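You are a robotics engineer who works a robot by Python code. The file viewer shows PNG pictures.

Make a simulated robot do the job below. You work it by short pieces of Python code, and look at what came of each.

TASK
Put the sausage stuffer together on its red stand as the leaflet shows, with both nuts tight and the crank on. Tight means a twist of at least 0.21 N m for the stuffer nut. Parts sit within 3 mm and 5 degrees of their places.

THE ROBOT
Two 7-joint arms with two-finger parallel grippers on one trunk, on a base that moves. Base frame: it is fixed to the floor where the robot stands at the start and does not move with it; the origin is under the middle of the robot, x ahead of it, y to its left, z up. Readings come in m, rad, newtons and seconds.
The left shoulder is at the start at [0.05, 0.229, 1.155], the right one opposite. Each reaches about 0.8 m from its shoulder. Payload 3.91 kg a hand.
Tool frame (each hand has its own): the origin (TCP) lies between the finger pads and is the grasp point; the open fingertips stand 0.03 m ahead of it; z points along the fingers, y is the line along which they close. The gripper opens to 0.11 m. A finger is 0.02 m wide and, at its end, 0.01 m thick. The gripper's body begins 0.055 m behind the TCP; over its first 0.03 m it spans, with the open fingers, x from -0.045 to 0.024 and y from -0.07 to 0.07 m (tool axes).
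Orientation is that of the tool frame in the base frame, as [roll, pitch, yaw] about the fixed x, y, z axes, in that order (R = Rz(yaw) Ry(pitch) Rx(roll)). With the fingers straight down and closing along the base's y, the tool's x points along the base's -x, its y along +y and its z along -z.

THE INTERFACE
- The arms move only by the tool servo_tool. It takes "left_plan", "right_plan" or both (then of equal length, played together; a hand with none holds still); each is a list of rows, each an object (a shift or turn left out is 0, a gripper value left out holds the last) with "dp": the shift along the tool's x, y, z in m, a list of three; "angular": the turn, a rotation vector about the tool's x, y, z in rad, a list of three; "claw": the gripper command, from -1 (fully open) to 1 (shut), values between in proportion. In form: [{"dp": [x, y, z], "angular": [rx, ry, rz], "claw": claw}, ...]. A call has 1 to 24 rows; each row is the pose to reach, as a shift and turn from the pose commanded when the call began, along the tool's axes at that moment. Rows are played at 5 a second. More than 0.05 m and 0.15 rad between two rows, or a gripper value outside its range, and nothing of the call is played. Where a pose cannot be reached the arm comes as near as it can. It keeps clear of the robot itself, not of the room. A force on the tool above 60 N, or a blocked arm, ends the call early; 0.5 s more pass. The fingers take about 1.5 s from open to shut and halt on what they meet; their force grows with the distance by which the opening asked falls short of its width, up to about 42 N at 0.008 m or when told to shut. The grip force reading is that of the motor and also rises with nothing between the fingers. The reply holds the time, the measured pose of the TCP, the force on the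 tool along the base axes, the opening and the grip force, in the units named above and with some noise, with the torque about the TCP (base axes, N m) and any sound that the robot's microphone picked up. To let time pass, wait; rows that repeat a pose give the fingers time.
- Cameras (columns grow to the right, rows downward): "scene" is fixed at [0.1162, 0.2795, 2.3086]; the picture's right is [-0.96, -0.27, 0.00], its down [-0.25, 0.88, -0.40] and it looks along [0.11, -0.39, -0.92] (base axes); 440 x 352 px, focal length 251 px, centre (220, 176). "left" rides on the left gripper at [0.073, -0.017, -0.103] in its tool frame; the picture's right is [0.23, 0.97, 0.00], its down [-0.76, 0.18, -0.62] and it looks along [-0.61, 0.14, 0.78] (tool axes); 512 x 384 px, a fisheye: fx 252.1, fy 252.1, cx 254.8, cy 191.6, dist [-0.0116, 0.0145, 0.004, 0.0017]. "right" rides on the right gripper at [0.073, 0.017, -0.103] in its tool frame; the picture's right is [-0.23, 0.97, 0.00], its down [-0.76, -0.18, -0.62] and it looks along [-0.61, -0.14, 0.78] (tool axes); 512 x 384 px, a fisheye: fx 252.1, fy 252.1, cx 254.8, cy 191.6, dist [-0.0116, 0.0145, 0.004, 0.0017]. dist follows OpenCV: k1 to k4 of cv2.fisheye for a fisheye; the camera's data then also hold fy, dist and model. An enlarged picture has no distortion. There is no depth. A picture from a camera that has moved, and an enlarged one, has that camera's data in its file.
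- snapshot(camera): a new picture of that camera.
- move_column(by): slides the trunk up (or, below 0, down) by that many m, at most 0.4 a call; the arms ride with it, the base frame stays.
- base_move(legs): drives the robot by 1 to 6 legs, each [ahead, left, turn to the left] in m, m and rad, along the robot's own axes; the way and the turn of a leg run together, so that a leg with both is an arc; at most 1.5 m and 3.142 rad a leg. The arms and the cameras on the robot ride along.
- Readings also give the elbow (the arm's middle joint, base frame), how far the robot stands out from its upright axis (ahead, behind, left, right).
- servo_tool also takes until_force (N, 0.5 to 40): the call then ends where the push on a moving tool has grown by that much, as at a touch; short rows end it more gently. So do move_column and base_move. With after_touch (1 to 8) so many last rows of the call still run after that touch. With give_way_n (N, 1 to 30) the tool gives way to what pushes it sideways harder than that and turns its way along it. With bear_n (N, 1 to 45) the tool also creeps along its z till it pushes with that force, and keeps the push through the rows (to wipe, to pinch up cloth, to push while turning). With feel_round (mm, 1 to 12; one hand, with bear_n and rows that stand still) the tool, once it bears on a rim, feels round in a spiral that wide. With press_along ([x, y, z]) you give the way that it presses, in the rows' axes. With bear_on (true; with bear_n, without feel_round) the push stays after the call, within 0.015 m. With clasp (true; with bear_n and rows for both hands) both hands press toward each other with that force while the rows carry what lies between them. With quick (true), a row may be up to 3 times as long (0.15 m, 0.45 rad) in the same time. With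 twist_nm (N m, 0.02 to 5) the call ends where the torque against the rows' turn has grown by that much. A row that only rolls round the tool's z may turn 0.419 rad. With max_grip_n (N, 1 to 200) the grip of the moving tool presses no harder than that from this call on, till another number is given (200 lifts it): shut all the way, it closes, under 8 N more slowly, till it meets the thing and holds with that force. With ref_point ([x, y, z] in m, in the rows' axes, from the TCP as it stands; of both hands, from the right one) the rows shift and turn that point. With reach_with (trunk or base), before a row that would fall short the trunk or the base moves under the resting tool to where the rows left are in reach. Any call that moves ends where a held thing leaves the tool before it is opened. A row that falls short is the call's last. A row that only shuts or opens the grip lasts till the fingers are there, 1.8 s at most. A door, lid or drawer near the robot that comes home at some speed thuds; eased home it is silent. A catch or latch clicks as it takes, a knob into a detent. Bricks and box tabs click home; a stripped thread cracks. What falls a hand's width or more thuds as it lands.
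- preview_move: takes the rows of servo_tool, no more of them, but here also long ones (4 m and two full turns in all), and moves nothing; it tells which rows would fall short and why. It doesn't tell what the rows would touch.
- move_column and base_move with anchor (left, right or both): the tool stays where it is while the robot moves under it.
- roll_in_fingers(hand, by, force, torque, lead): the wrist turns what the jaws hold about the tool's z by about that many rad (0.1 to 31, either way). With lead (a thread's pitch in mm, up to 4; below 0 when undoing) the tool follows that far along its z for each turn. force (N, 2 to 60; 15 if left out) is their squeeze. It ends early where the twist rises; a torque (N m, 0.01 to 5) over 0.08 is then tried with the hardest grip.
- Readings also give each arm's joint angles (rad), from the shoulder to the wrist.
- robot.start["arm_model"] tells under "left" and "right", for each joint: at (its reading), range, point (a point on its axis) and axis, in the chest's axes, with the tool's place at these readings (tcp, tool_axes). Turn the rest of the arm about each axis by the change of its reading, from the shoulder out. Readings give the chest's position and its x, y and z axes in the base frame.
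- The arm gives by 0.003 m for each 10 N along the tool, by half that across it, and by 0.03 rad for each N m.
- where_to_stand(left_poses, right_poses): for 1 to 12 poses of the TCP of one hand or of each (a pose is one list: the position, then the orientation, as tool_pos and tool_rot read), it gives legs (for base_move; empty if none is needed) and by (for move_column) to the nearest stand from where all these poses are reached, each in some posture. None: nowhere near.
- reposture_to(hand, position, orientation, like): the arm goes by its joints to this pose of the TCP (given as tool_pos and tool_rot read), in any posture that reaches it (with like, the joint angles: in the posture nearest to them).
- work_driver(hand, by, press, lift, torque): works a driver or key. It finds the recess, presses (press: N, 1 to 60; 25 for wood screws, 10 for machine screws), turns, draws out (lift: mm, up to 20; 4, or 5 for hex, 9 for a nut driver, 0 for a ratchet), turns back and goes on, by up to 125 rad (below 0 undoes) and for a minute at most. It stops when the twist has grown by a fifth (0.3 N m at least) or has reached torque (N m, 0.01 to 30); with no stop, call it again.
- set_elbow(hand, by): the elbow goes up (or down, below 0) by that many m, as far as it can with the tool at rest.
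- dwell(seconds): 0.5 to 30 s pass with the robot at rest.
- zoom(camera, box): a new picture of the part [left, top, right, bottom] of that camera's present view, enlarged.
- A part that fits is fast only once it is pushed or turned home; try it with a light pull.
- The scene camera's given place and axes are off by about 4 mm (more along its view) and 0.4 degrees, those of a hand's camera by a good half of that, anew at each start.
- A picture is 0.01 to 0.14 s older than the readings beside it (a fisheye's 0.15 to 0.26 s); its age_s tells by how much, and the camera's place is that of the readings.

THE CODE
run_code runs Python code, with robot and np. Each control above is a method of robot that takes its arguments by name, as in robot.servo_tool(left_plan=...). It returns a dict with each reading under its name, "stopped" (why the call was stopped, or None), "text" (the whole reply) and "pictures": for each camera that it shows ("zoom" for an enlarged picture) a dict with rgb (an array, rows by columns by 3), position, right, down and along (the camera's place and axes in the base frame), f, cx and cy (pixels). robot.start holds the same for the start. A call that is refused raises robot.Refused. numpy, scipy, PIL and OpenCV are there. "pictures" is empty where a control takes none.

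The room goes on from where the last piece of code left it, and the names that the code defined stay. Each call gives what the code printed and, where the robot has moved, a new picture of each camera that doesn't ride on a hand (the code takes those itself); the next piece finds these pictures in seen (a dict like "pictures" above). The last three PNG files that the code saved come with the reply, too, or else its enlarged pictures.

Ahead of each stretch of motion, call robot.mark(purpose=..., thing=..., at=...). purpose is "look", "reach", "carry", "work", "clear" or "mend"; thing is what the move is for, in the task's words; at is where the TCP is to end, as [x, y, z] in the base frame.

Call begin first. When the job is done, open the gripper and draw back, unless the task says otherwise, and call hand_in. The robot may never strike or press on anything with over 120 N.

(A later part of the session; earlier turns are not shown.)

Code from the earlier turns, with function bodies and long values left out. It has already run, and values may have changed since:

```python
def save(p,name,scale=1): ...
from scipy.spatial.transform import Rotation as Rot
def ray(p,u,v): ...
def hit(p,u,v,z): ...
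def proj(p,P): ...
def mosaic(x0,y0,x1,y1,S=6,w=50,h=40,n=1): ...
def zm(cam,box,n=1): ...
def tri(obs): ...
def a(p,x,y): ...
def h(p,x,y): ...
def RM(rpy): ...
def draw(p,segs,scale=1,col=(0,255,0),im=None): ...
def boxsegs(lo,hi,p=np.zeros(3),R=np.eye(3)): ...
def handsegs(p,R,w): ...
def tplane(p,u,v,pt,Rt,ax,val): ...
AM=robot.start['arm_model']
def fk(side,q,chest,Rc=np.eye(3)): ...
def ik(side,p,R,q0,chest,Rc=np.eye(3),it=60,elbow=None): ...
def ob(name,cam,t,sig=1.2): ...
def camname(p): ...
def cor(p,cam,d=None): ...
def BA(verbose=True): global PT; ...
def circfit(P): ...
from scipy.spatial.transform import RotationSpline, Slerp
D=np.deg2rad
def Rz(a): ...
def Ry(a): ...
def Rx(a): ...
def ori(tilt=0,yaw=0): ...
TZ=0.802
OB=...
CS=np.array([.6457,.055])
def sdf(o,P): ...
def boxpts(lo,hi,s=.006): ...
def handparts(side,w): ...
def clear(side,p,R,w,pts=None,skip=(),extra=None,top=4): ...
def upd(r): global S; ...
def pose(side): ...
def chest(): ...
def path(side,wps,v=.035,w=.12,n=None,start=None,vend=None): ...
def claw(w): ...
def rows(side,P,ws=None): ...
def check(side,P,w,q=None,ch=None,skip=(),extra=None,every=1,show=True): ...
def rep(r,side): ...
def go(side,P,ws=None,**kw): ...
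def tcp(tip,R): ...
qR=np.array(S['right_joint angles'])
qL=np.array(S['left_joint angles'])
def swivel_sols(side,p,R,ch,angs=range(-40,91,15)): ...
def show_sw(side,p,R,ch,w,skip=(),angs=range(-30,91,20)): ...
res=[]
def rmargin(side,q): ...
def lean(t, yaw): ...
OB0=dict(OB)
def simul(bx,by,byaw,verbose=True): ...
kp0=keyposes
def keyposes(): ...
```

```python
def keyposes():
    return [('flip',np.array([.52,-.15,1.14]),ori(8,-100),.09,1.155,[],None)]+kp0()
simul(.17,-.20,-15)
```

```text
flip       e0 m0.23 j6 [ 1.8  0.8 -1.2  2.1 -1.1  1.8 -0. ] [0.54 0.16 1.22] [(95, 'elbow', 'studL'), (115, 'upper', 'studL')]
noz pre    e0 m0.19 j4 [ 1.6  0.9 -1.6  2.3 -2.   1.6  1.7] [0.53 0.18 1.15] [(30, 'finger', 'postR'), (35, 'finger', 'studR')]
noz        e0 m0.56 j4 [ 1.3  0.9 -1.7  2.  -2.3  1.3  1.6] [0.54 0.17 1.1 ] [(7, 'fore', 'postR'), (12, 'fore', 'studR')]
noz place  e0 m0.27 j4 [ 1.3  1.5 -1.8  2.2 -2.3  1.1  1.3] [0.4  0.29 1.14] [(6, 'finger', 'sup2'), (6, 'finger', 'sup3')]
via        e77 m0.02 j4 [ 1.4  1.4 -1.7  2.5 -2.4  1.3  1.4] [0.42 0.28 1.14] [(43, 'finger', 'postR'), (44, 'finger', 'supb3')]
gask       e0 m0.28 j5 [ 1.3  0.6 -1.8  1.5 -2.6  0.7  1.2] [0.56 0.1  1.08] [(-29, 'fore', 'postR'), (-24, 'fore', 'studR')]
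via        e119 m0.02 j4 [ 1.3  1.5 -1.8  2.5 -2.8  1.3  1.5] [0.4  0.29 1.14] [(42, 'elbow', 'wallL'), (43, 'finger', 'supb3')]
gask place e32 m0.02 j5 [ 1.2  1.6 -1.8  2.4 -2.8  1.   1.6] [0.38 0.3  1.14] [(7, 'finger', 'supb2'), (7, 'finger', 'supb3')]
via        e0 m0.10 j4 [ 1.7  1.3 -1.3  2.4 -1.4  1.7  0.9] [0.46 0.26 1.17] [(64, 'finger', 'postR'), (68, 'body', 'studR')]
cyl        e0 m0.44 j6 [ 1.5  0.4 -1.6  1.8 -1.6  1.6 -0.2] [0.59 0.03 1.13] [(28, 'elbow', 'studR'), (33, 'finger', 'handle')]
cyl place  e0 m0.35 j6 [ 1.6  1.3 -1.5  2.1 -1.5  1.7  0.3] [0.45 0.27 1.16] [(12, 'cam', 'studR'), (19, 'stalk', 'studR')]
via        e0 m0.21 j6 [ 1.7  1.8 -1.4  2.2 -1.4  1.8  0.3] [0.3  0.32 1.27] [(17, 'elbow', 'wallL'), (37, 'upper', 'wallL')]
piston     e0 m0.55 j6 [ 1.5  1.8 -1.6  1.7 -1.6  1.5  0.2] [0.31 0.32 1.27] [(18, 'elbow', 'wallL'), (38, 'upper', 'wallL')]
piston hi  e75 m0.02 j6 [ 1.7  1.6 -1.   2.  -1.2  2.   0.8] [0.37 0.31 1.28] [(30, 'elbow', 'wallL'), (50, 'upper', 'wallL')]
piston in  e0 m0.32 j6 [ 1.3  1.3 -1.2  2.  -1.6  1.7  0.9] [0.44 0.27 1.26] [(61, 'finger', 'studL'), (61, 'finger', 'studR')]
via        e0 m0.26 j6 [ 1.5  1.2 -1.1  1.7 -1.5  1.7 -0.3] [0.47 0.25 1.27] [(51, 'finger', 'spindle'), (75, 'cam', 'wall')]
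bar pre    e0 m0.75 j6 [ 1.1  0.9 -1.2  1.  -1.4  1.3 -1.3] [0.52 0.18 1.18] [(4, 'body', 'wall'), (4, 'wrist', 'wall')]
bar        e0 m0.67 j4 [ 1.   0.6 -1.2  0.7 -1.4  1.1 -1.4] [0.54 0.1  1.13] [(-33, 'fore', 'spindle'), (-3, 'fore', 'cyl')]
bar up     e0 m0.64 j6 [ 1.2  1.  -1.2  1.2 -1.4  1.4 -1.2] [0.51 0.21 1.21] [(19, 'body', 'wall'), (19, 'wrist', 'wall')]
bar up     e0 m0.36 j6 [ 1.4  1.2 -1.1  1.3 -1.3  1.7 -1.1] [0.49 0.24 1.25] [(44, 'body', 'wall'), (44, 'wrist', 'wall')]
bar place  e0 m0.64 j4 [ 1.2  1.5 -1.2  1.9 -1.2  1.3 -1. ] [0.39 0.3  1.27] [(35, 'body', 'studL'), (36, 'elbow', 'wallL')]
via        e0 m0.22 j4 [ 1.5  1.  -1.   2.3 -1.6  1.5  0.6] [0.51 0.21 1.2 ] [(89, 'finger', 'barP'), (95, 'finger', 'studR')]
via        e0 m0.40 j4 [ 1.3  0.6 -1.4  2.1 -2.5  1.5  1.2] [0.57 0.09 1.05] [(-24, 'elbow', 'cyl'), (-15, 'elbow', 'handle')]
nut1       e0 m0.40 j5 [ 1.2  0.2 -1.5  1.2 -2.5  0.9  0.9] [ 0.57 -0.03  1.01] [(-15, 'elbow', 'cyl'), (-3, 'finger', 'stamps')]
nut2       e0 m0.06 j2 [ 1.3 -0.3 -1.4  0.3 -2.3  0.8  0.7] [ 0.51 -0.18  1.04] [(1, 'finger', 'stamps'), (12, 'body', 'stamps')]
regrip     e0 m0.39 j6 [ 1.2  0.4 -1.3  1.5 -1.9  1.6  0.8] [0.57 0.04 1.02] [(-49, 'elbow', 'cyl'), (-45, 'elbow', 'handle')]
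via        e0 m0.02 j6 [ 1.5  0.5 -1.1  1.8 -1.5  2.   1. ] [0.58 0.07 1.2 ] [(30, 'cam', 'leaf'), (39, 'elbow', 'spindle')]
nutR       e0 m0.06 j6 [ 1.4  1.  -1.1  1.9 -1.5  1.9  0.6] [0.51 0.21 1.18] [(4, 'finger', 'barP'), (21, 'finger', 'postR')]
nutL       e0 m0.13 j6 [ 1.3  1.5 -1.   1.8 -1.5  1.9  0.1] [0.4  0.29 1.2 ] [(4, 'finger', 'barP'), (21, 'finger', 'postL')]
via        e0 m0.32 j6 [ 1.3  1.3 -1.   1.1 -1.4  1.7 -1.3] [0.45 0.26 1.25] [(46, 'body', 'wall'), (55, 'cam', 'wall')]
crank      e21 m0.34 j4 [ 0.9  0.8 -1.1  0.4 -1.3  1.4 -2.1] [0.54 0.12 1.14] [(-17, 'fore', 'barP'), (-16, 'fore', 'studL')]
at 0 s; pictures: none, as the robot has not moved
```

```python
def unit(v): v=np.array(v,float);return v/np.linalg.norm(v)
def rv(a_,t): return Rot.from_rotvec(np.multiply.outer(t,a_)).as_matrix()
def dec(Rs,a1,a2,a3):
    a1=unit(a1);a2=unit(a2-a1*(a1@a2));x=np.cross(a2,a1);lam=np.arctan2(a3@x,a3@a1)
    B=np.array([x,a2,a1]).T;M=B.T@Rs@rv(a2,lam)@B
    b=np.arccos(np.clip(M[:,2,2],-1,1));al=np.arctan2(M[:,1,2],M[:,0,2]);ga=np.arctan2(M[:,2,1],-M[:,2,0])
    return [np.c_[al,b-lam,ga],np.c_[al+np.pi,-b-lam,ga+np.pi]]
TAB={}
for side in('left','right'):
    m=AM[side];P_=np.array(m['point']);A_=np.array([unit(x) for x in m['axis']]);q4=np.linspace(.3,2.513,400)
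    W=rv(A_[3],q4-m['at'][3])@(P_[5]-P_[3])+P_[3]-P_[1];TAB[side]=(P_,A_,q4,np.linalg.norm(W,axis=1))
def allik(side,p,R,c,Rc,N=48):
    m=AM[side];P_,A_,q4s,ds=TAB[side];at=np.array(m['at']);rg=np.array(m['range'])
    Rt=Rc.T@R;W=Rc.T@(p-c)-Rt[:,2]*.19-P_[1];d=np.linalg.norm(W)
    if d>ds[0] or d<ds[-1]: return None
    q4=np.interp(-d,-ds,q4s);R4=rv(A_[3],q4-at[3]);W0=R4@(P_[5]-P_[3])+P_[3]-P_[1]
    Rm=Rot.align_vectors([W],[W0])[0].as_matrix();Rs=rv(W/d,np.linspace(0,2*np.pi,N,endpoint=False))@Rm
    el=Rs@(P_[3]-P_[1])+P_[1];Rw=(Rs@R4).transpose(0,2,1)@Rt@np.array(m['tool_axes'])
    Q=[]
    for s in dec(Rs,*A_[:3]):
        for w in dec(Rw,*A_[4:]):
            q=np.c_[s,np.full(N,q4-at[3]),w]+at;mid=rg.mean(1);q=(q-mid+np.pi)%(2*np.pi)-np.pi+mid;Q.append(q)
    Q=np.vstack(Q);el=np.tile(el,(4,1))@Rc.T+c;mg=np.minimum(Q-rg[:,0],rg[:,1]-Q).min(1)
    return Q,el,mg,c+Rc@P_[1],p-R[:,2]*.19
def armclear(el,sh,wr,ob_,skip=()):
    t=np.linspace(0.1,1,12)[None,:,None];Pf=wr+(el[:,None]-wr)*t;Pu=sh+(el[:,None]-sh)*t[:,::3]
    P=np.concatenate([Pf,Pu,el[:,None]],1);r=np.r_[[.042]*12,[.05]*4,.07]
    return np.min([(sdf(o,P.reshape(-1,3)).reshape(len(el),-1)-r).min(1) for n,o in ob_.items() if n not in skip],0)
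big=['table','wall','wallL','shelf','leaf','postL','postR','studL','studR']
def scene_at(k):
    o={n:OB0[n] for n in big}
    o['cyl']=OB0['cyl'] if k<1 else ('c',CS,.06,.858,1.008);o['handle']=OB0['handle'] if k<1 else ('c',CS+[-.088,0],.018,.89,.995)
    o['spindle']=OB0['spindle'] if k<2 else ('c',CS,.009,.86,1.105)
    if k>=3: o['barP']=('b',[.626,-.055,1.052],[.666,.165,1.066])
    if k>=4: o['studL']=('c',[.6447,.1451],.017,1.06,1.09);o['studR']=('c',[.6467,-.0351],.017,1.06,1.09)
    return o
def KP(n,side,tip,R,k): return (n,side,tcp(tip,R),R,k)
PH={'A':[KP('noz','right',[.699,-.115,.828],ori(25,1.5),0),KP('nozvia','right',[.59,-.03,.92],ori(25,1),0),KP('nozP','right',[.6457,.055,.84],ori(25,.6),0),KP('gask','right',[.808,-.23,.81],ori(45,-30),0),KP('gaskP','right',[.6457,.055,.86],ori(45,0),0),KP('cyl','right',[.569,-.27,.91],ori(0,-109+180),0),KP('cylP','right',[.604,.013,.965],ori(0,135),1)],
'P':[KP('pist','left',[.609,.273,1.015],ori(0,0),1),KP('pistH','left',[.56,.16,1.24],ori(0,0),1),KP('pistP','left',[.6457,.055,1.07],ori(0,0),2)],
'B':[KP('bar','left',[.802,-.064,.809],ori(30,-90),2),KP('barH','left',[.76,.05,1.13],ori(30,-90),2),KP('barP','left',[.6457,.055,1.06],ori(30,-90),2)],
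'N':[KP('nut1','right',[.815,-.375,.814],ori(42,0),3),KP('nut2','right',[.822,-.484,.814],ori(42,0),3)],
'NR':[KP('nR','right',[.6467,-.035,1.07],ori(0,30),3)],'NL':[KP('nL','right',[.6447,.145,1.07],ori(0,45),3)],
'LN':[KP('nR','left',[.6467,-.035,1.07],ori(0,0),3),KP('nL','left',[.6447,.145,1.07],ori(0,0),3),KP('ntab','left',[.54,-.12,.808],ori(0,0),3)],
'C':[KP('crank','left',[.787,.164,.812],ori(25,-97),4),KP('crankP','left',[.6457,.055,1.085],ori(25,-90),4)]}
def score(kp,c,Rc,det=False):
    n,side,p,R,k=kp;r=allik(side,p,R,c,Rc)
    if r is None: return -1
    Q,el,mg,sh,wr=r;ok=(mg>0)&(Q[:,5]>0)&(Q[:,1]<1.9)
    if not ok.any(): return -1
    Q,el,mg=Q[ok],el[ok],mg[ok];cl=armclear(el,sh,wr,scene_at(k));s=np.minimum(np.minimum(cl/.03,mg/.2),1)
    if det:
        for i in np.argsort(el[:,2]):
            if s[i]>.3: print('  ',n,np.round(Q[i],2),np.round(el[i],2),'cl%.0f m%.2f'%(cl[i]*1000,mg[i]))
    return float(np.sort(np.r_[s,-1,-1,-1])[-3:].mean())
import time;t0=time.time();RES={}
for yaw in(-15,0,15):
  for bx in(.16,.20,.24):
    for by in(-.22,-.16,-.10,-.04):
        RES[bx,by,yaw]={ph:max((round(min(score(k,np.array([bx,by,hh]),Rz(D(yaw))) for k in K),1),hh) for hh in(1.155,1.21,1.27)) for ph,K in PH.items()}
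        print(bx,by,yaw,' '.join('%s:%.1f@%.2f'%(k,*v) for k,v in RES[bx,by,yaw].items()))
print(time.time()-t0)
```

```text
0.16 -0.22 -15 A:-1.0@1.27 P:1.0@1.27 B:-0.1@1.27 N:1.0@1.27 NR:-1.0@1.27 NL:-1.0@1.27 LN:1.0@1.27 C:-1.0@1.27
0.16 -0.16 -15 A:-1.0@1.27 P:0.5@1.27 B:-0.1@1.21 N:1.0@1.27 NR:-1.0@1.27 NL:-1.0@1.27 LN:0.9@1.27 C:0.9@1.16
0.16 -0.1 -15 A:-1.0@1.27 P:-0.6@1.27 B:-0.1@1.21 N:1.0@1.21 NR:-1.0@1.27 NL:-1.0@1.27 LN:0.4@1.16 C:0.6@1.27
0.16 -0.04 -15 A:0.3@1.16 P:-1.0@1.27 B:-0.4@1.21 N:1.0@1.16 NR:0.9@1.27 NL:-1.0@1.27 LN:-0.6@1.21 C:0.1@1.27
0.2 -0.22 -15 A:-1.0@1.27 P:0.9@1.27 B:0.2@1.27 N:1.0@1.27 NR:-1.0@1.27 NL:-1.0@1.27 LN:1.0@1.27 C:0.8@1.16
0.2 -0.16 -15 A:-1.0@1.27 P:0.2@1.27 B:0.3@1.27 N:1.0@1.27 NR:-1.0@1.27 NL:-1.0@1.27 LN:0.9@1.27 C:0.9@1.27
0.2 -0.1 -15 A:-1.0@1.27 P:-1.0@1.27 B:0.4@1.27 N:1.0@1.27 NR:0.4@1.27 NL:-1.0@1.27 LN:0.2@1.27 C:0.4@1.27
0.2 -0.04 -15 A:0.5@1.16 P:-1.0@1.27 B:-0.0@1.21 N:1.0@1.27 NR:1.0@1.27 NL:-1.0@1.27 LN:-1.0@1.27 C:-0.4@1.27
0.24 -0.22 -15 A:-1.0@1.27 P:0.8@1.27 B:0.7@1.27 N:1.0@1.27 NR:-1.0@1.27 NL:-1.0@1.27 LN:0.9@1.27 C:1.0@1.21
0.24 -0.16 -15 A:-1.0@1.27 P:-0.1@1.27 B:0.8@1.27 N:1.0@1.21 NR:-1.0@1.27 NL:-1.0@1.27 LN:0.5@1.27 C:0.9@1.21
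0.24 -0.1 -15 A:-1.0@1.27 P:-1.0@1.27 B:0.5@1.27 N:1.0@1.27 NR:0.7@1.27 NL:-1.0@1.27 LN:-0.2@1.27 C:0.2@1.27
0.24 -0.04 -15 A:0.6@1.27 P:-1.0@1.27 B:-0.3@1.27 N:1.0@1.27 NR:1.0@1.27 NL:-1.0@1.27 LN:-1.0@1.27 C:-0.5@1.27
0.16 -0.22 0 A:-1.0@1.27 P:0.8@1.27 B:-1.0@1.27 N:1.0@1.27 NR:-1.0@1.27 NL:-1.0@1.27 LN:1.0@1.27 C:-1.0@1.27
0.16 -0.16 0 A:-1.0@1.27 P:0.8@1.21 B:-1.0@1.27 N:1.0@1.27 NR:0.9@1.27 NL:-1.0@1.27 LN:1.0@1.21 C:-1.0@1.27
0.16 -0.1 0 A:0.7@1.21 P:0.5@1.16 B:-1.0@1.27 N:1.0@1.27 NR:1.0@1.27 NL:-1.0@1.27 LN:0.6@1.16 C:-1.0@1.27
0.16 -0.04 0 A:0.9@1.27 P:-0.6@1.27 B:-1.0@1.27 N:1.0@1.27 NR:1.0@1.27 NL:-1.0@1.27 LN:0.3@1.16 C:-1.0@1.27
0.2 -0.22 0 A:-1.0@1.27 P:0.7@1.27 B:-0.2@1.21 N:1.0@1.21 NR:0.0@1.27 NL:-1.0@1.27 LN:1.0@1.27 C:-1.0@1.27
0.2 -0.16 0 A:-1.0@1.27 P:0.2@1.21 B:-0.2@1.21 N:1.0@1.21 NR:1.0@1.27 NL:-1.0@1.27 LN:0.7@1.16 C:0.8@1.16
0.2 -0.1 0 A:0.7@1.16 P:-0.1@1.16 B:-0.3@1.21 N:1.0@1.21 NR:1.0@1.27 NL:-1.0@1.27 LN:0.1@1.16 C:0.3@1.21
0.2 -0.04 0 A:1.0@1.27 P:-0.6@1.16 B:-0.2@1.21 N:1.0@1.27 NR:1.0@1.27 NL:0.0@1.27 LN:-0.1@1.16 C:0.1@1.16
0.24 -0.22 0 A:-1.0@1.27 P:0.4@1.27 B:0.1@1.27 N:1.0@1.16 NR:0.3@1.27 NL:-1.0@1.27 LN:1.0@1.27 C:0.9@1.16
0.24 -0.16 0 A:-1.0@1.27 P:-0.4@1.21 B:0.2@1.21 N:1.0@1.16 NR:1.0@1.27 NL:-1.0@1.27 LN:0.2@1.16 C:0.6@1.27
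0.24 -0.1 0 A:0.7@1.16 P:-0.8@1.16 B:0.2@1.27 N:1.0@1.16 NR:1.0@1.27 NL:-1.0@1.27 LN:-0.3@1.16 C:0.1@1.27
0.24 -0.04 0 A:0.9@1.27 P:-1.0@1.27 B:-0.1@1.27 N:1.0@1.21 NR:1.0@1.27 NL:0.3@1.27 LN:-0.5@1.16 C:-0.0@1.27
0.16 -0.22 15 A:0.3@1.16 P:1.0@1.27 B:-1.0@1.27 N:1.0@1.21 NR:1.0@1.27 NL:-1.0@1.27 LN:1.0@1.27 C:-1.0@1.27
0.16 -0.16 15 A:0.8@1.27 P:0.7@1.27 B:-1.0@1.27 N:1.0@1.16 NR:1.0@1.27 NL:-1.0@1.27 LN:1.0@1.27 C:-1.0@1.27
0.16 -0.1 15 A:0.9@1.27 P:0.0@1.16 B:-1.0@1.27 N:1.0@1.21 NR:1.0@1.27 NL:0.5@1.27 LN:1.0@1.27 C:-1.0@1.27
0.16 -0.04 15 A:0.9@1.27 P:-0.9@1.27 B:-1.0@1.27 N:1.0@1.27 NR:1.0@1.27 NL:1.0@1.27 LN:0.6@1.16 C:-1.0@1.27
0.2 -0.22 15 A:0.3@1.16 P:1.0@1.27 B:-1.0@1.27 N:1.0@1.16 NR:1.0@1.27 NL:-1.0@1.27 LN:1.0@1.27 C:-1.0@1.27
0.2 -0.16 15 A:0.8@1.27 P:0.3@1.27 B:-1.0@1.27 N:1.0@1.16 NR:1.0@1.27 NL:-1.0@1.27 LN:1.0@1.27 C:-1.0@1.27
0.2 -0.1 15 A:0.9@1.27 P:-0.8@1.16 B:-1.0@1.27 N:1.0@1.16 NR:1.0@1.27 NL:0.9@1.27 LN:1.0@1.16 C:-1.0@1.27
0.2 -0.04 15 A:0.9@1.27 P:-1.0@1.27 B:-1.0@1.27 N:1.0@1.21 NR:1.0@1.27 NL:1.0@1.27 LN:0.8@1.21 C:-1.0@1.27
0.24 -0.22 15 A:0.1@1.16 P:1.0@1.27 B:-0.7@1.16 N:0.7@1.16 NR:1.0@1.27 NL:-1.0@1.27 LN:1.0@1.27 C:-1.0@1.27
0.24 -0.16 15 A:0.7@1.27 P:0.2@1.27 B:-0.5@1.16 N:0.6@1.16 NR:1.0@1.27 NL:-1.0@1.27 LN:1.0@1.21 C:-1.0@1.27
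0.24 -0.1 15 A:0.7@1.27 P:-1.0@1.27 B:-0.4@1.16 N:0.8@1.16 NR:1.0@1.27 NL:1.0@1.27 LN:0.8@1.16 C:0.8@1.16
0.24 -0.04 15 A:0.6@1.27 P:-1.0@1.27 B:-1.0@1.27 N:1.0@1.21 NR:1.0@1.27 NL:1.0@1.27 LN:0.6@1.16 C:0.6@1.16
5.416184186935425
at 0 s; pictures: none, as the robot has not moved
```

```python
PH['P']=[KP('pist','left',[.609,.273,1.015],ori(0,180),1),KP('pistH','left',[.56,.16,1.24],ori(0,180),1),KP('pistP','left',[.6457,.055,1.07],ori(0,180),2)]
for yaw in(15,20,25):
  for bx in(.14,.17,.20):
    for by in(-.20,-.17):
        print(bx,by,yaw,[[round(min(score(k,np.array([bx,by,hh]),Rz(D(yaw))) for k in PH[ph]),1) for hh in(1.155,1.21,1.27)] for ph in 'AP'])
c1=np.array([.17,-.18,1.155]);Rc1=Rz(D(20))
for k in PH['A']: score(k,c1,Rc1,True)
```

```text
0.14 -0.2 15 [[0.7, 0.5, -1], [0.4, 0.8, 0.9]]
0.14 -0.17 15 [[0.7, 0.8, 0.7], [0.5, 0.4, 0.5]]
0.17 -0.2 15 [[0.7, 0.5, 0.2], [0.5, 0.6, 0.7]]
0.17 -0.17 15 [[0.7, 0.8, 0.7], [0.4, 0.4, 0.4]]
0.2 -0.2 15 [[0.6, 0.5, 0.2], [0.6, 0.5, 0.6]]
0.2 -0.17 15 [[0.7, 0.8, 0.7], [0.3, 0.4, 0.4]]
0.14 -0.2 20 [[0.7, 0.8, 0.7], [0.2, 0.6, 0.7]]
0.14 -0.17 20 [[0.7, 0.8, 0.9], [0.3, 0.3, 0.4]]
0.17 -0.2 20 [[0.7, 0.8, 0.7], [0.4, 0.4, 0.4]]
0.17 -0.17 20 [[0.7, 0.8, 0.9], [0.4, 0.4, 0.4]]
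0.2 -0.2 20 [[0.7, 0.8, 0.7], [0.3, 0.3, 0.3]]
0.2 -0.17 20 [[0.7, 0.8, 0.9], [0.3, 0.4, 0.4]]
0.14 -0.2 25 [[0.7, 0.8, 0.9], [-0.3, 0.5, 0.7]]
0.14 -0.17 25 [[0.7, 0.8, 0.9], [0.2, 0.2, 0.4]]
0.17 -0.2 25 [[0.7, 0.8, 0.9], [0.3, 0.2, 0.4]]
0.17 -0.17 25 [[0.7, 0.8, 0.9], [0.1, 0.1, 0.2]]
0.2 -0.2 25 [[0.5, 0.7, 0.9], [-0.2, -0.2, 0.2]]
0.2 -0.17 25 [[0.3, 0.5, 0.9], [0.4, 0.4, 0.4]]
   noz [ 0.37 -0.2  -0.26  1.73  2.8   1.77  0.49] [ 0.39 -0.27  0.88] cl18 m0.07
   noz [ 0.35 -0.3  -0.18  1.73  2.7   1.73  0.4 ] [ 0.38 -0.25  0.88] cl27 m0.10
   noz [ 0.94  0.46 -1.17  1.73 -2.55  1.66  1.39] [ 0.56 -0.41  0.99] cl10 m0.31
   noz [ 1.04  0.49 -1.31  1.73 -2.46  1.6   1.47] [ 0.57 -0.42  1.02] cl27 m0.40
   noz [ 1.15  0.51 -1.45  1.73 -2.38  1.53  1.54] [ 0.58 -0.42  1.04] cl41 m0.48
   noz [ 1.26  0.52 -1.59  1.73 -2.3   1.46  1.61] [ 0.59 -0.41  1.07] cl50 m0.55
   noz [ 1.37  0.51 -1.73  1.73 -2.23  1.38  1.68] [ 0.6  -0.41  1.1 ] cl59 m0.63
   noz [ 1.48  0.49 -1.87  1.73 -2.16  1.3   1.74] [ 0.6  -0.4   1.12] cl67 m0.70
   noz [ 1.59  0.45 -2.    1.73 -2.1   1.21  1.8 ] [ 0.61 -0.39  1.15] cl66 m0.56
   noz [ 1.68  0.4  -2.13  1.73 -2.04  1.12  1.85] [ 0.61 -0.38  1.18] cl64 m0.44
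   noz [ 1.77  0.35 -2.25  1.73 -1.98  1.03  1.9 ] [ 0.6  -0.36  1.2 ] cl63 m0.32
   noz [ 1.84  0.28 -2.36  1.73 -1.92  0.93  1.94] [ 0.6  -0.35  1.22] cl62 m0.21
   noz [ 1.91  0.21 -2.46  1.73 -1.86  0.84  1.98] [ 0.59 -0.33  1.24] cl60 m0.11
   nozvia [ 1.3   0.2  -1.42  1.84 -2.23  1.87  1.83] [ 0.59 -0.31  1.08] cl55 m0.14
   nozvia [ 1.4   0.21 -1.52  1.84 -2.14  1.78  1.9 ] [ 0.6  -0.32  1.1 ] cl84 m0.22
   nozvia [ 1.51  0.21 -1.62  1.84 -2.05  1.69  1.95] [ 0.6  -0.31  1.13] cl81 m0.32
   nozvia [ 1.61  0.19 -1.73  1.84 -1.97  1.6   1.99] [ 0.6  -0.31  1.16] cl82 m0.41
   nozvia [ 1.71  0.17 -1.83  1.84 -1.89  1.5   2.03] [ 0.59 -0.31  1.19] cl85 m0.51
   nozvia [ 1.81  0.14 -1.92  1.84 -1.82  1.4   2.06] [ 0.59 -0.3   1.22] cl92 m0.54
   nozvia [ 1.91  0.1  -2.02  1.84 -1.75  1.29  2.08] [ 0.58 -0.29  1.25] cl102 m0.51
   nozvia [ 2.    0.06 -2.11  1.84 -1.67  1.19  2.1 ] [ 0.56 -0.28  1.27] cl107 m0.46
   nozvia [ 2.08 -0.   -2.19  1.84 -1.6   1.08  2.11] [ 0.55 -0.27  1.3 ] cl110 m0.38
   nozvia [ 2.17 -0.06 -2.27  1.84 -1.52  0.98  2.11] [ 0.53 -0.26  1.32] cl112 m0.30
   nozvia [ 2.24 -0.13 -2.34  1.84 -1.44  0.87  2.09] [ 0.51 -0.24  1.33] cl114 m0.22
   nozvia [ 2.31 -0.21 -2.41  1.84 -1.34  0.77  2.07] [ 0.49 -0.23  1.35] cl117 m0.15
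   nozvia [ 2.38 -0.28 -2.48  1.84 -1.23  0.67  2.02] [ 0.46 -0.21  1.36] cl119 m0.09
   nozP [ 1.17 -0.05 -1.41  1.26 -2.45  1.62  1.59] [ 0.55 -0.25  1.04] cl19 m0.35
   nozP [ 1.24 -0.05 -1.52  1.26 -2.34  1.57  1.65] [ 0.56 -0.25  1.06] cl37 m0.36
   nozP [ 1.32 -0.04 -1.62  1.26 -2.24  1.51  1.7 ] [ 0.56 -0.24  1.08] cl39 m0.36
   nozP [ 1.39 -0.05 -1.72  1.26 -2.14  1.45  1.75] [ 0.57 -0.24  1.1 ] cl38 m0.35
   nozP [ 1.47 -0.07 -1.82  1.26 -2.04  1.38  1.79] [ 0.57 -0.24  1.12] cl39 m0.33
   nozP [ 1.54 -0.09 -1.93  1.26 -1.94  1.31  1.82] [ 0.57 -0.23  1.14] cl41 m0.31
   nozP [ 1.61 -0.12 -2.02  1.26 -1.84  1.23  1.85] [ 0.56 -0.22  1.16] cl43 m0.28
   nozP [ 1.68 -0.16 -2.12  1.26 -1.74  1.16  1.86] [ 0.56 -0.21  1.18] cl46 m0.24
   nozP [ 1.74 -0.2  -2.22  1.26 -1.64  1.08  1.88] [ 0.55 -0.2   1.19] cl50 m0.20
   nozP [ 1.8  -0.25 -2.31  1.26 -1.54  1.    1.88] [ 0.54 -0.19  1.21] cl54 m0.15
   nozP [ 1.86 -0.3  -2.4   1.26 -1.43  0.92  1.87] [ 0.53 -0.18  1.22] cl59 m0.10
   gask [ 1.44  0.5  -1.99  1.47 -2.4   1.43  2.14] [ 0.6  -0.41  1.11] cl13 m0.47
   gask [ 1.52  0.45 -2.13  1.47 -2.31  1.37  2.2 ] [ 0.6  -0.39  1.13] cl17 m0.44
   gask [ 1.6   0.4  -2.26  1.47 -2.23  1.3   2.26] [ 0.61 -0.38  1.15] cl22 m0.31
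   gask [ 1.67  0.35 -2.38  1.47 -2.15  1.23  2.31] [ 0.61 -0.36  1.17] cl26 m0.18
   gask [ 1.72  0.28 -2.5   1.47 -2.07  1.15  2.36] [ 0.6  -0.34  1.19] cl30 m0.07
   gaskP [ 0.59 -0.29 -0.89  1.39  2.68  1.7   1.15] [ 0.42 -0.22  0.92] cl60 m0.11
   gaskP [ 0.66 -0.24 -0.97  1.39  2.79  1.73  1.23] [ 0.44 -0.23  0.93] cl54 m0.07
   gaskP [ 1.13 -0.08 -1.52  1.39 -2.79  1.73  1.73] [ 0.54 -0.24  1.02] cl11 m0.07
   gaskP [ 1.21 -0.08 -1.61  1.39 -2.68  1.7   1.81] [ 0.55 -0.24  1.05] cl29 m0.18
   gaskP [ 1.29 -0.09 -1.71  1.39 -2.57  1.66  1.89] [ 0.56 -0.23  1.07] cl50 m0.29
   gaskP [ 1.37 -0.1  -1.8   1.39 -2.47  1.61  1.96] [ 0.56 -0.23  1.09] cl72 m0.30
   gaskP [ 1.45 -0.12 -1.9   1.39 -2.37  1.55  2.02] [ 0.56 -0.22  1.11] cl78 m0.28
   gaskP [ 1.53 -0.15 -1.99  1.39 -2.27  1.49  2.08] [ 0.56 -0.21  1.13] cl79 m0.25
   gaskP [ 1.6  -0.19 -2.08  1.39 -2.18  1.43  2.13] [ 0.55 -0.2   1.16] cl82 m0.21
   gaskP [ 1.68 -0.23 -2.16  1.39 -2.09  1.35  2.18] [ 0.54 -0.19  1.18] cl87 m0.17
   gaskP [ 1.74 -0.28 -2.25  1.39 -2.    1.28  2.22] [ 0.53 -0.18  1.19] cl92 m0.12
   gaskP [ 1.81 -0.34 -2.33  1.39 -1.91  1.2   2.25] [ 0.52 -0.17  1.21] cl98 m0.07
   cyl [ 0.94  0.98 -0.95  2.26 -1.79  1.84  0.26] [ 0.53 -0.56  1.06] cl118 m0.17
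   cyl [ 1.13  1.04 -1.17  2.26 -1.73  1.72  0.28] [ 0.53 -0.57  1.09] cl128 m0.25
   cyl [ 1.36  1.07 -1.43  2.26 -1.68  1.6   0.3 ] [ 0.54 -0.57  1.12] cl136 m0.25
   cyl [ 1.61  1.07 -1.71  2.26 -1.62  1.48  0.31] [ 0.54 -0.57  1.16] cl140 m0.25
   cyl [ 1.84  1.04 -1.97  2.26 -1.57  1.36  0.31] [ 0.54 -0.56  1.19] cl142 m0.25
   cyl [ 2.03  0.98 -2.19  2.26 -1.52  1.24  0.31] [ 0.54 -0.55  1.23] cl141 m0.25
   cyl [ 2.18  0.91 -2.37  2.26 -1.46  1.12  0.3 ] [ 0.54 -0.54  1.26] cl142 m0.20
   cylP [ 1.36  0.06 -1.18  1.36 -1.87  1.88 -0.79] [ 0.58 -0.27  1.1 ] cl52 m0.12
   cylP [ 1.44  0.09 -1.29  1.36 -1.76  1.8  -0.77] [ 0.59 -0.28  1.12] cl56 m0.20
   cylP [ 1.52  0.11 -1.4   1.36 -1.66  1.72 -0.76] [ 0.59 -0.28  1.14] cl60 m0.29
   cylP [ 1.6   0.11 -1.51  1.36 -1.56  1.64 -0.76] [ 0.59 -0.29  1.16] cl64 m0.37
   cylP [ 1.68  0.11 -1.63  1.36 -1.46  1.55 -0.76] [ 0.59 -0.29  1.19] cl68 m0.45
   cylP [ 1.76  0.11 -1.74  1.36 -1.35  1.47 -0.78] [ 0.59 -0.29  1.21] cl71 m0.51
   cylP [ 1.84  0.09 -1.85  1.36 -1.25  1.39 -0.8 ] [ 0.58 -0.28  1.23] cl73 m0.49
   cylP [ 1.92  0.06 -1.96  1.36 -1.14  1.31 -0.83] [ 0.57 -0.28  1.25] cl75 m0.46
   cylP [ 1.99  0.03 -2.06  1.36 -1.03  1.24 -0.87] [ 0.56 -0.27  1.27] cl77 m0.43
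   cylP [ 2.06 -0.01 -2.17  1.36 -0.91  1.17 -0.92] [ 0.55 -0.26  1.29] cl80 m0.39
   cylP [ 2.13 -0.06 -2.27  1.36 -0.78  1.11 -0.98] [ 0.54 -0.25  1.31] cl82 m0.30
   cylP [ 2.19 -0.12 -2.36  1.36 -0.65  1.05 -1.06] [ 0.52 -0.24  1.32] cl84 m0.20
   cylP [ 2.24 -0.18 -2.46  1.36 -0.51  1.01 -1.14] [ 0.5  -0.23  1.33] cl85 m0.11
at 0 s; pictures: none, as the robot has not moved
```

```python
def seq(side,K,q,c,Rc,extra_scene=None):
    pp,RR_,_,_=fk(side,q,c,Rc);prev=(pp,RR_)
    for n,p,R,w,skip in K:
        sl=Slerp([0,1],Rot.from_matrix([prev[1],R]));mm=9
        for t in np.linspace(0,1,11)[1:]:
            q,e,pts=ik(side,prev[0]+(p-prev[0])*t,sl(t).as_matrix(),q,c,Rc,it=15);mm=min(mm,rmargin(side,q)[0])
        prev=(p,R)
        print('%-8s e%.0f m%.2f j%d (%.2f)'%((n,e*1000)+rmargin(side,q)+(mm,)),np.round(q,1),np.round(pts[3],2),clear(side,p,R,w,pts,list(skip)+[('finger','table')],top=3))
    return q
def k_(n,tip,R,w,skip=()): return (n,tcp(tip,R),R,w,skip)
c1=np.array([.14,-.205,1.27]);Rc1=Rz(D(23))
ploc=np.array([.42,-.19,1.03]);Rloc=ori(22,-15)
Q,el,mg,sh,wr=allik('right',ploc,Rloc,chest()[0],np.eye(3));ok=(mg>.1)&(Q[:,5]>0)&(Q[:,1]<1.5)
for i in np.where(ok)[0][np.argsort(el[ok,2])]: print(i,np.round(Q[i],2),np.round(el[i],2),round(mg[i],2))
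KA=[k_('pre',[.62,-.115,.95],ori(25,1.5),.07),k_('noz',[.699,-.115,.828],ori(25,1.5),.065),k_('via',[.59,-.06,.92],ori(25,1),.05),k_('nozP',[.6457,.055,.84],ori(25,.6),.056),
k_('via',[.60,-.02,.92],ori(35,-10),.06),k_('via',[.68,-.14,.87],ori(45,-25),.06),k_('gask',[.808,-.23,.81],ori(45,-30),.06),k_('via',[.68,-.14,.87],ori(45,-25),.06),k_('via',[.59,-.02,.92],ori(45,0),.06),k_('gaskP',[.6457,.055,.86],ori(45,10),.056),
k_('via',[.55,-.1,1.0],ori(15,40),.04),k_('cyl',[.574,-.26,.91],ori(0,60),.03,['cyl']),k_('via',[.50,-.05,.99],ori(0,100),.03,['cyl']),k_('cylP',[.597,.022,.965],ori(0,124),.02)]
idx=np.where(ok)[0]
for zel in(1.15,1.22):
    i0=idx[np.argmin(np.abs(el[idx,2]-zel))];print('start',np.round(Q[i0],2));seq('right',KA,Q[i0],c1,Rc1)
KL=[k_('park',[.45,.17,1.22],ori(0,180),.06),k_('pist',[.609,.273,1.015],ori(0,180),.04,['spindle']),k_('up',[.58,.24,1.2],ori(0,180),.02),k_('H',[.56,.1,1.24],ori(0,180),.02),k_('H2',[.6457,.055,1.225],ori(0,180),.02),k_('in',[.6457,.055,1.07],ori(0,180),.02)]
seq('left',KL,qL,c1,Rc1)
```

```text
103 [ 1.35  0.83 -1.13  2.21 -1.93  1.87  1.49] [ 0.27 -0.45  1.11] 0.14
102 [ 1.51  0.87 -1.32  2.21 -1.87  1.76  1.53] [ 0.26 -0.45  1.15] 0.25
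101 [ 1.69  0.89 -1.52  2.21 -1.81  1.65  1.56] [ 0.26 -0.46  1.18] 0.31
100 [ 1.87  0.88 -1.72  2.21 -1.75  1.53  1.58] [ 0.25 -0.46  1.22] 0.31
99 [ 2.05  0.86 -1.91  2.21 -1.7   1.41  1.6 ] [ 0.25 -0.45  1.25] 0.31
98 [ 2.2   0.81 -2.09  2.21 -1.64  1.29  1.61] [ 0.24 -0.44  1.28] 0.31
97 [ 2.34  0.74 -2.25  2.21 -1.59  1.18  1.62] [ 0.23 -0.43  1.31] 0.31
96 [ 2.45  0.66 -2.38  2.21 -1.53  1.06  1.62] [ 0.22 -0.41  1.34] 0.18
start [ 1.51  0.87 -1.32  2.21 -1.87  1.76  1.53]
pre      e0 m0.43 j6 (0.27) [ 1.2  0.5 -1.6  1.9 -2.3  1.6  1.8] [ 0.57 -0.41  1.18] [(30, 'finger', 'postR'), (35, 'finger', 'studR'), (39, 'finger', 'handle')]
noz      e0 m0.43 j5 (0.43) [ 1.1  0.4 -1.7  1.4 -2.4  1.2  1.6] [ 0.56 -0.39  1.14] [(17, 'body', 'postR'), (17, 'finger', 'plate'), (22, 'body', 'studR')]
via      e0 m0.41 j6 (0.41) [ 1.2  0.3 -1.6  1.7 -2.4  1.6  1.8] [ 0.56 -0.35  1.15] [(36, 'cam', 'studR'), (39, 'cam', 'postR'), (39, 'finger', 'postR')]
nozP     e0 m0.24 j2 (0.24) [ 1.1 -0.2 -1.6  0.8 -2.4  1.2  1.6] [ 0.5  -0.23  1.13] [(6, 'finger', 'sup2'), (6, 'finger', 'sup3'), (9, 'finger', 'supb2')]
via      e0 m0.30 j6 (0.28) [ 1.2  0.1 -1.7  1.5 -2.5  1.7  2. ] [ 0.54 -0.29  1.15] [(37, 'finger', 'postR'), (40, 'cam', 'studR'), (41, 'finger', 'supb3')]
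via      e0 m0.21 j5 (0.21) [ 1.1  0.3 -1.7  1.5 -2.6  1.7  2.2] [ 0.55 -0.35  1.13] [(16, 'body', 'postR'), (22, 'body', 'studR'), (25, 'finger', 'postR')]
gask     e0 m0.22 j5 (0.21) [ 1.1  0.3 -1.7  1.  -2.6  1.3  2. ] [ 0.55 -0.38  1.12] [(5, 'finger', 'bar'), (16, 'fore', 'cyl'), (25, 'finger', 'wall')]
via      e0 m0.21 j5 (0.21) [ 1.1  0.3 -1.7  1.5 -2.6  1.7  2.2] [ 0.55 -0.35  1.13] [(16, 'body', 'postR'), (22, 'body', 'studR'), (25, 'finger', 'postR')]
via      e0 m0.19 j5 (0.19) [ 1.2  0.1 -1.8  1.6 -2.7  1.7  2. ] [ 0.54 -0.29  1.15] [(41, 'finger', 'supb3'), (42, 'finger', 'postR'), (48, 'finger', 'studR')]
gaskP    e0 m0.15 j5 (0.15) [ 1.1 -0.1 -1.8  1.1 -2.7  1.3  1.8] [ 0.51 -0.25  1.13] [(4, 'finger', 'supb2'), (7, 'finger', 'sup2'), (12, 'finger', 'supb3')]
via      e0 m0.47 j4 (0.20) [ 1.5  0.6 -1.6  2.  -2.   1.4  1.2] [ 0.58 -0.43  1.24] [(81, 'cam', 'studR'), (88, 'finger', 'handle'), (97, 'elbow', 'leaf')]
cyl      e0 m0.49 j4 (0.44) [ 1.4  1.  -1.8  2.  -1.9  1.3  0.5] [ 0.55 -0.54  1.23] [(19, 'finger', 'handle'), (55, 'body', 'handle'), (89, 'neck', 'handle')]
via      e0 m0.56 j6 (0.48) [ 1.5  0.3 -1.7  1.8 -1.7  1.4  0.2] [ 0.58 -0.34  1.25] [(86, 'body', 'postR'), (88, 'body', 'studR'), (100, 'elbow', 'leaf')]
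cylP     e0 m0.45 j2 (0.45) [ 1.5  0.1 -1.7  1.1 -1.6  1.4 -0.7] [ 0.56 -0.27  1.23] [(21, 'body', 'postR'), (26, 'body', 'studR'), (40, 'neck', 'studR')]
start [ 1.87  0.88 -1.72  2.21 -1.75  1.53  1.58]
pre      e0 m0.63 j6 (0.32) [ 1.5  0.5 -1.9  1.9 -2.2  1.4  1.9] [ 0.59 -0.39  1.25] [(30, 'finger', 'postR'), (35, 'finger', 'studR'), (39, 'finger', 'handle')]
noz      e0 m0.58 j3 (0.58) [ 1.3  0.4 -2.   1.4 -2.3  1.1  1.8] [ 0.57 -0.37  1.18] [(17, 'body', 'postR'), (17, 'finger', 'plate'), (22, 'body', 'studR')]
via      e0 m0.61 j6 (0.58) [ 1.4  0.3 -1.9  1.7 -2.2  1.4  2. ] [ 0.58 -0.33  1.22] [(36, 'cam', 'studR'), (39, 'cam', 'postR'), (39, 'finger', 'postR')]
nozP     e0 m0.21 j2 (0.21) [ 1.2 -0.2 -1.9  0.8 -2.1  1.1  1.7] [ 0.5  -0.22  1.16] [(6, 'finger', 'sup2'), (6, 'finger', 'sup3'), (9, 'finger', 'supb2')]
via      e0 m0.43 j2 (0.25) [ 1.4  0.  -1.9  1.5 -2.2  1.5  2.2] [ 0.55 -0.27  1.21] [(37, 'finger', 'postR'), (40, 'cam', 'studR'), (41, 'finger', 'supb3')]
via      e0 m0.46 j6 (0.45) [ 1.3  0.2 -2.1  1.5 -2.4  1.5  2.4] [ 0.57 -0.33  1.19] [(16, 'body', 'postR'), (22, 'body', 'studR'), (25, 'finger', 'postR')]
gask     e0 m0.47 j3 (0.46) [ 1.2  0.3 -2.1  1.  -2.4  1.2  2.2] [ 0.56 -0.35  1.16] [(5, 'finger', 'bar'), (24, 'fore', 'cyl'), (25, 'finger', 'wall')]
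via      e0 m0.46 j6 (0.46) [ 1.3  0.2 -2.1  1.5 -2.4  1.5  2.4] [ 0.57 -0.33  1.19] [(16, 'body', 'postR'), (22, 'body', 'studR'), (25, 'finger', 'postR')]
via      e0 m0.40 j2 (0.40) [ 1.4  0.  -2.1  1.6 -2.4  1.6  2.3] [ 0.55 -0.26  1.21] [(41, 'finger', 'supb3'), (42, 'finger', 'postR'), (48, 'finger', 'studR')]
gaskP    e0 m0.25 j2 (0.25) [ 1.3 -0.2 -2.1  1.1 -2.5  1.2  2. ] [ 0.52 -0.22  1.18] [(4, 'finger', 'supb2'), (7, 'finger', 'sup2'), (12, 'finger', 'supb3')]
via      e0 m0.47 j4 (0.33) [ 1.8  0.5 -2.   2.  -1.8  1.1  1.3] [ 0.58 -0.41  1.32] [(81, 'cam', 'studR'), (88, 'finger', 'handle'), (97, 'elbow', 'leaf')]
cyl      e0 m0.35 j3 (0.35) [ 1.7  0.9 -2.2  2.  -1.8  1.   0.6] [ 0.56 -0.52  1.28] [(19, 'finger', 'handle'), (55, 'body', 'handle'), (89, 'neck', 'handle')]
via      e0 m0.62 j2 (0.37) [ 1.7  0.2 -1.9  1.8 -1.5  1.2  0.2] [ 0.57 -0.32  1.31] [(86, 'body', 'postR'), (88, 'body', 'studR'), (106, 'elbow', 'leaf')]
cylP     e0 m0.42 j2 (0.42) [ 1.6  0.  -1.9  1.1 -1.4  1.3 -0.7] [ 0.56 -0.26  1.27] [(21, 'body', 'postR'), (26, 'body', 'studR'), (40, 'neck', 'studR')]
park     e0 m0.02 j6 (0.02) [ 1.7  0.8 -1.2  1.8 -1.4  2.  -2.5] [0.21 0.31 1.31] [(26, 'elbow', 'wallL'), (46, 'upper', 'wallL'), (54, 'fore', 'wallL')]
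pist     e50 m0.02 j7 (0.02) [ 1.5  0.5 -1.5  0.9 -1.6  1.5 -3. ] [0.31 0.25 1.25] [(72, 'body', 'studL'), (77, 'body', 'wallL'), (77, 'wrist', 'wallL')]
up       e8 m0.02 j7 (0.02) [ 1.8  0.5 -1.4  1.  -1.5  1.9 -3. ] [0.29 0.26 1.33] [(77, 'elbow', 'wallL'), (97, 'upper', 'wallL'), (105, 'fore', 'wallL')]
H        e0 m0.09 j6 (0.04) [ 1.8  0.4 -1.4  1.3 -1.4  1.9 -2.6] [0.31 0.23 1.35] [(102, 'elbow', 'wallL'), (122, 'upper', 'wallL'), (130, 'fore', 'wallL')]
H2       e0 m0.14 j6 (0.09) [ 1.8  0.1 -1.4  0.8 -1.5  1.9 -2.8] [0.37 0.14 1.36] [(124, 'body', 'leaf'), (145, 'neck', 'leaf'), (151, 'wrist', 'leaf')]
in       e0 m0.33 j7 (0.17) [ 1.6  0.2 -1.5  1.  -1.6  1.6 -2.7] [0.37 0.17 1.28] [(61, 'finger', 'studL'), (61, 'finger', 'studR'), (63, 'finger', 'postL')]
at 0 s; pictures: none, as the robot has not moved
```

```python
qt=(Q[100]+Q[101])/2
for t in np.linspace(0,1,9):
    p,R,pts,_=fk('right',qR+(qt-qR)*t,chest()[0]);print(np.round(p,3),np.round(R[:,2],2),np.round(pts[3],2),clear('right',p,R,.11,pts,top=1))
KL=[k_('park',[.50,.21,1.15],ori(0,215),.06),k_('pist',[.609,.273,1.015],ori(0,270),.04,['spindle']),k_('up',[.58,.24,1.2],ori(0,270),.02),k_('H',[.56,.1,1.24],ori(0,270),.02),k_('H2',[.6457,.055,1.225],ori(0,270),.02),k_('in',[.6457,.055,1.07],ori(0,270),.02)]
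seq('left',KL,qL,c1,Rc1)
```

```text
[ 0.321 -0.264  1.199] [-0. -0. -1.] [ 0.09 -0.45  1.37] [(320, 'finger', 'cyl')]
[ 0.32  -0.332  1.184] [ 0.08  0.06 -1.  ] [ 0.05 -0.49  1.32] [(287, 'finger', 'cyl')]
[ 0.319 -0.372  1.15 ] [ 0.13  0.13 -0.98] [ 0.03 -0.52  1.27] [(260, 'finger', 'cyl')]
[ 0.328 -0.381  1.108] [ 0.15  0.2  -0.97] [ 0.03 -0.53  1.21] [(229, 'finger', 'cyl')]
[ 0.348 -0.359  1.069] [ 0.15  0.24 -0.96] [ 0.06 -0.54  1.17] [(195, 'finger', 'cyl')]
[ 0.371 -0.317  1.043] [ 0.15  0.24 -0.96] [ 0.11 -0.53  1.14] [(164, 'finger', 'cyl')]
[ 0.392 -0.267  1.03 ] [ 0.17  0.18 -0.97] [ 0.17 -0.52  1.13] [(146, 'finger', 'cyl')]
[ 0.407 -0.22   1.026] [ 0.24  0.06 -0.97] [ 0.22 -0.49  1.16] [(145, 'finger', 'cyl')]
[ 0.42  -0.189  1.03 ] [ 0.36 -0.1  -0.93] [ 0.26 -0.46  1.2 ] [(146, 'finger', 'handle')]
park     e0 m0.10 j6 (0.02) [ 1.6  0.8 -1.2  1.6 -1.6  1.9 -2.1] [0.23 0.3  1.27] [(30, 'elbow', 'wallL'), (50, 'upper', 'wallL'), (58, 'fore', 'wallL')]
pist     e0 m0.40 j6 (0.13) [ 1.4  0.5 -1.3  0.9 -1.8  1.6 -1.6] [0.31 0.25 1.23] [(65, 'cam', 'studL'), (77, 'wrist', 'wallL'), (84, 'stalk', 'studL')]
up       e0 m0.05 j6 (0.05) [ 1.7  0.5 -1.2  1.  -1.7  2.  -1.4] [0.3  0.26 1.31] [(79, 'elbow', 'wallL'), (99, 'upper', 'wallL'), (107, 'fore', 'wallL')]
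H        e0 m0.02 j6 (0.02) [ 1.8  0.4 -1.3  1.3 -1.5  2.  -1. ] [0.32 0.23 1.34] [(104, 'elbow', 'wallL'), (124, 'upper', 'wallL'), (132, 'fore', 'wallL')]
H2       e0 m0.10 j6 (0.03) [ 1.8  0.1 -1.3  0.8 -1.6  1.9 -1.2] [0.37 0.14 1.35] [(91, 'cam', 'leaf'), (111, 'stalk', 'leaf'), (135, 'body', 'leaf')]
in       e0 m0.34 j6 (0.12) [ 1.5  0.2 -1.4  1.  -1.7  1.7 -1.1] [0.37 0.17 1.26] [(73, 'finger', 'postL'), (73, 'finger', 'postR'), (76, 'finger', 'studL')]
at 0 s; pictures: none, as the robot has not moved
```

```python
def rpy(R): return [float(x) for x in Rot.from_matrix(R).as_euler('xyz')]
def mark(purpose,thing,at): robot.mark(purpose=purpose,thing=thing,at=[float(x) for x in at])
mark('reach','nozzle elbow',ploc)
r=upd(robot.reposture_to(hand='right',position=[float(x) for x in ploc],orientation=rpy(Rloc),like=[float(x) for x in qt]));rep(r,'right');print(r['text'])
```

```text
t 4.9 stopped None pos [ 0.4201 -0.1899  1.0312] rot [3.141, -0.383, -0.261] F [-0.3, 0.3, 0.5] T [0.02, -0.01, 0.01] w 0.1101 grip 0.0 elb [0.2584, -0.4566, 1.1863] q [1.728, 0.888, -1.555, 2.204, -1.794, 1.621, 1.56] chest [0.0006, 0.0004, 1.1541]
time: 4.9
left_tool_pos: [0.2814, 0.0625, 1.1739]
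left_tool_rot: [3.14, 0.002, 3.141]
left_wrist_force: [0.0, -0.8, 0.2]
left_ft_torque: [0.01, 0.02, 0.0]
left_width: 0.11
left_finger_force: 0.1
left_joint angles: [1.78, 0.363, -1.014, 2.037, -1.07, 2.016, -1.297]
left_elbow: [0.3368, 0.3236, 1.2249]
right_tool_pos: [0.4201, -0.1899, 1.0312]
right_tool_rot: [3.141, -0.383, -0.261]
right_wrist_force: [-0.3, 0.3, 0.5]
right_ft_torque: [0.02, -0.01, 0.01]
right_width: 0.1101
right_finger_force: 0.0
right_joint angles: [1.728, 0.888, -1.555, 2.204, -1.794, 1.621, 1.56]
right_elbow: [0.2584, -0.4566, 1.1863]
trunk travel left (down, up): [-0.375, 0.128]
robot x, y, heading: [-0.0023, -0.0, 0.001]
stands out: [0.465, 0.295, 0.39, 0.516]
chest position: [0.0006, 0.0004, 1.1541]
chest axes: [[1.0, 0.0, -0.0001], [0.0, 1.0, -0.0001], [0.0001, 0.0001, 1.0]]
at 5 s; pictures: scene
```

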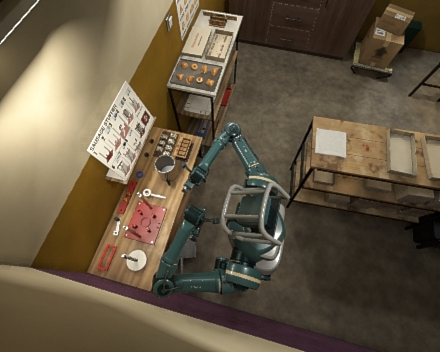

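```python
def leg_to(x,y,th):
    c,Rc=chest();th0=np.arctan2(Rc[1,0],Rc[0,0]);dth=D(th)-th0
    v=Rz(-th0-dth/2)@np.array([x-c[0],y-c[1],0])/np.sinc(dth/2/np.pi)
    return [float(v[0]),float(v[1]),float(dth)]
mark('reach','nozzle elbow',[.60,-.216,1.146])
r=upd(robot.move_column(by=.115));rep(r,'right')
lg=leg_to(.14,-.205,23);print(lg)
r=upd(robot.base_move(legs=[lg]));print(r['text'])
```

```text
t 6.9 stopped None pos [ 0.42   -0.1905  1.1444] rot [3.141, -0.383, -0.259] F [-1.5, 0.2, -0.3] T [-0.02, -0.01, 0.0] w 0.1101 grip 0.1 elb [0.257, -0.4568, 1.3015] q [1.737, 0.89, -1.569, 2.206, -1.792, 1.613, 1.562] chest [-0.0005, -0.0002, 1.2694]
[0.09750220732537108, -0.23024257548615418, 0.4014257279586958]
time: 9.6
left_tool_pos: [0.3725, -0.0308, 1.289]
left_tool_rot: [-3.141, 0.0, -2.726]
left_wrist_force: [-0.6, 0.4, 0.2]
left_ft_torque: [-0.02, -0.02, 0.0]
left_width: 0.11
left_finger_force: 0.0
left_joint angles: [1.782, 0.367, -1.021, 2.039, -1.07, 2.011, -1.299]
left_elbow: [0.3204, 0.2312, 1.3435]
right_tool_pos: [0.6006, -0.2052, 1.1448]
right_tool_rot: [-3.141, -0.381, 0.156]
right_wrist_force: [-1.0, -0.1, 0.2]
right_ft_torque: [-0.04, -0.01, -0.02]
right_width: 0.1101
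right_finger_force: 0.1
right_joint angles: [1.737, 0.89, -1.569, 2.206, -1.791, 1.613, 1.562]
right_elbow: [0.5627, -0.5181, 1.307]
trunk travel left (down, up): [-0.49, 0.013]
robot x, y, heading: [0.1398, -0.2014, 0.413]
stands out: [0.465, 0.295, 0.391, 0.516]
chest position: [0.1405, -0.2018, 1.27]
chest axes: [[0.9148, 0.404, 0.0003], [-0.404, 0.9148, -0.0003], [-0.0004, 0.0001, 1.0]]
at 10 s; pictures: scene
```

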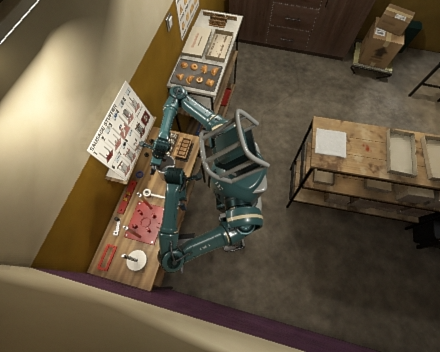

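```python
def snap(cam,n=1):
    ps=[robot.snapshot(camera=cam)['pictures'][cam] for _ in range(n)]
    p=dict(ps[0]); p['rgb']=np.mean([q['rgb'] for q in ps],0).astype(np.uint8); return p
L1=snap('left');R1=snap('right');save(L1,'a.png',2);save(R1,'b.png',2)
```

```text
at 10 s; pictures: a.png, b.png
```

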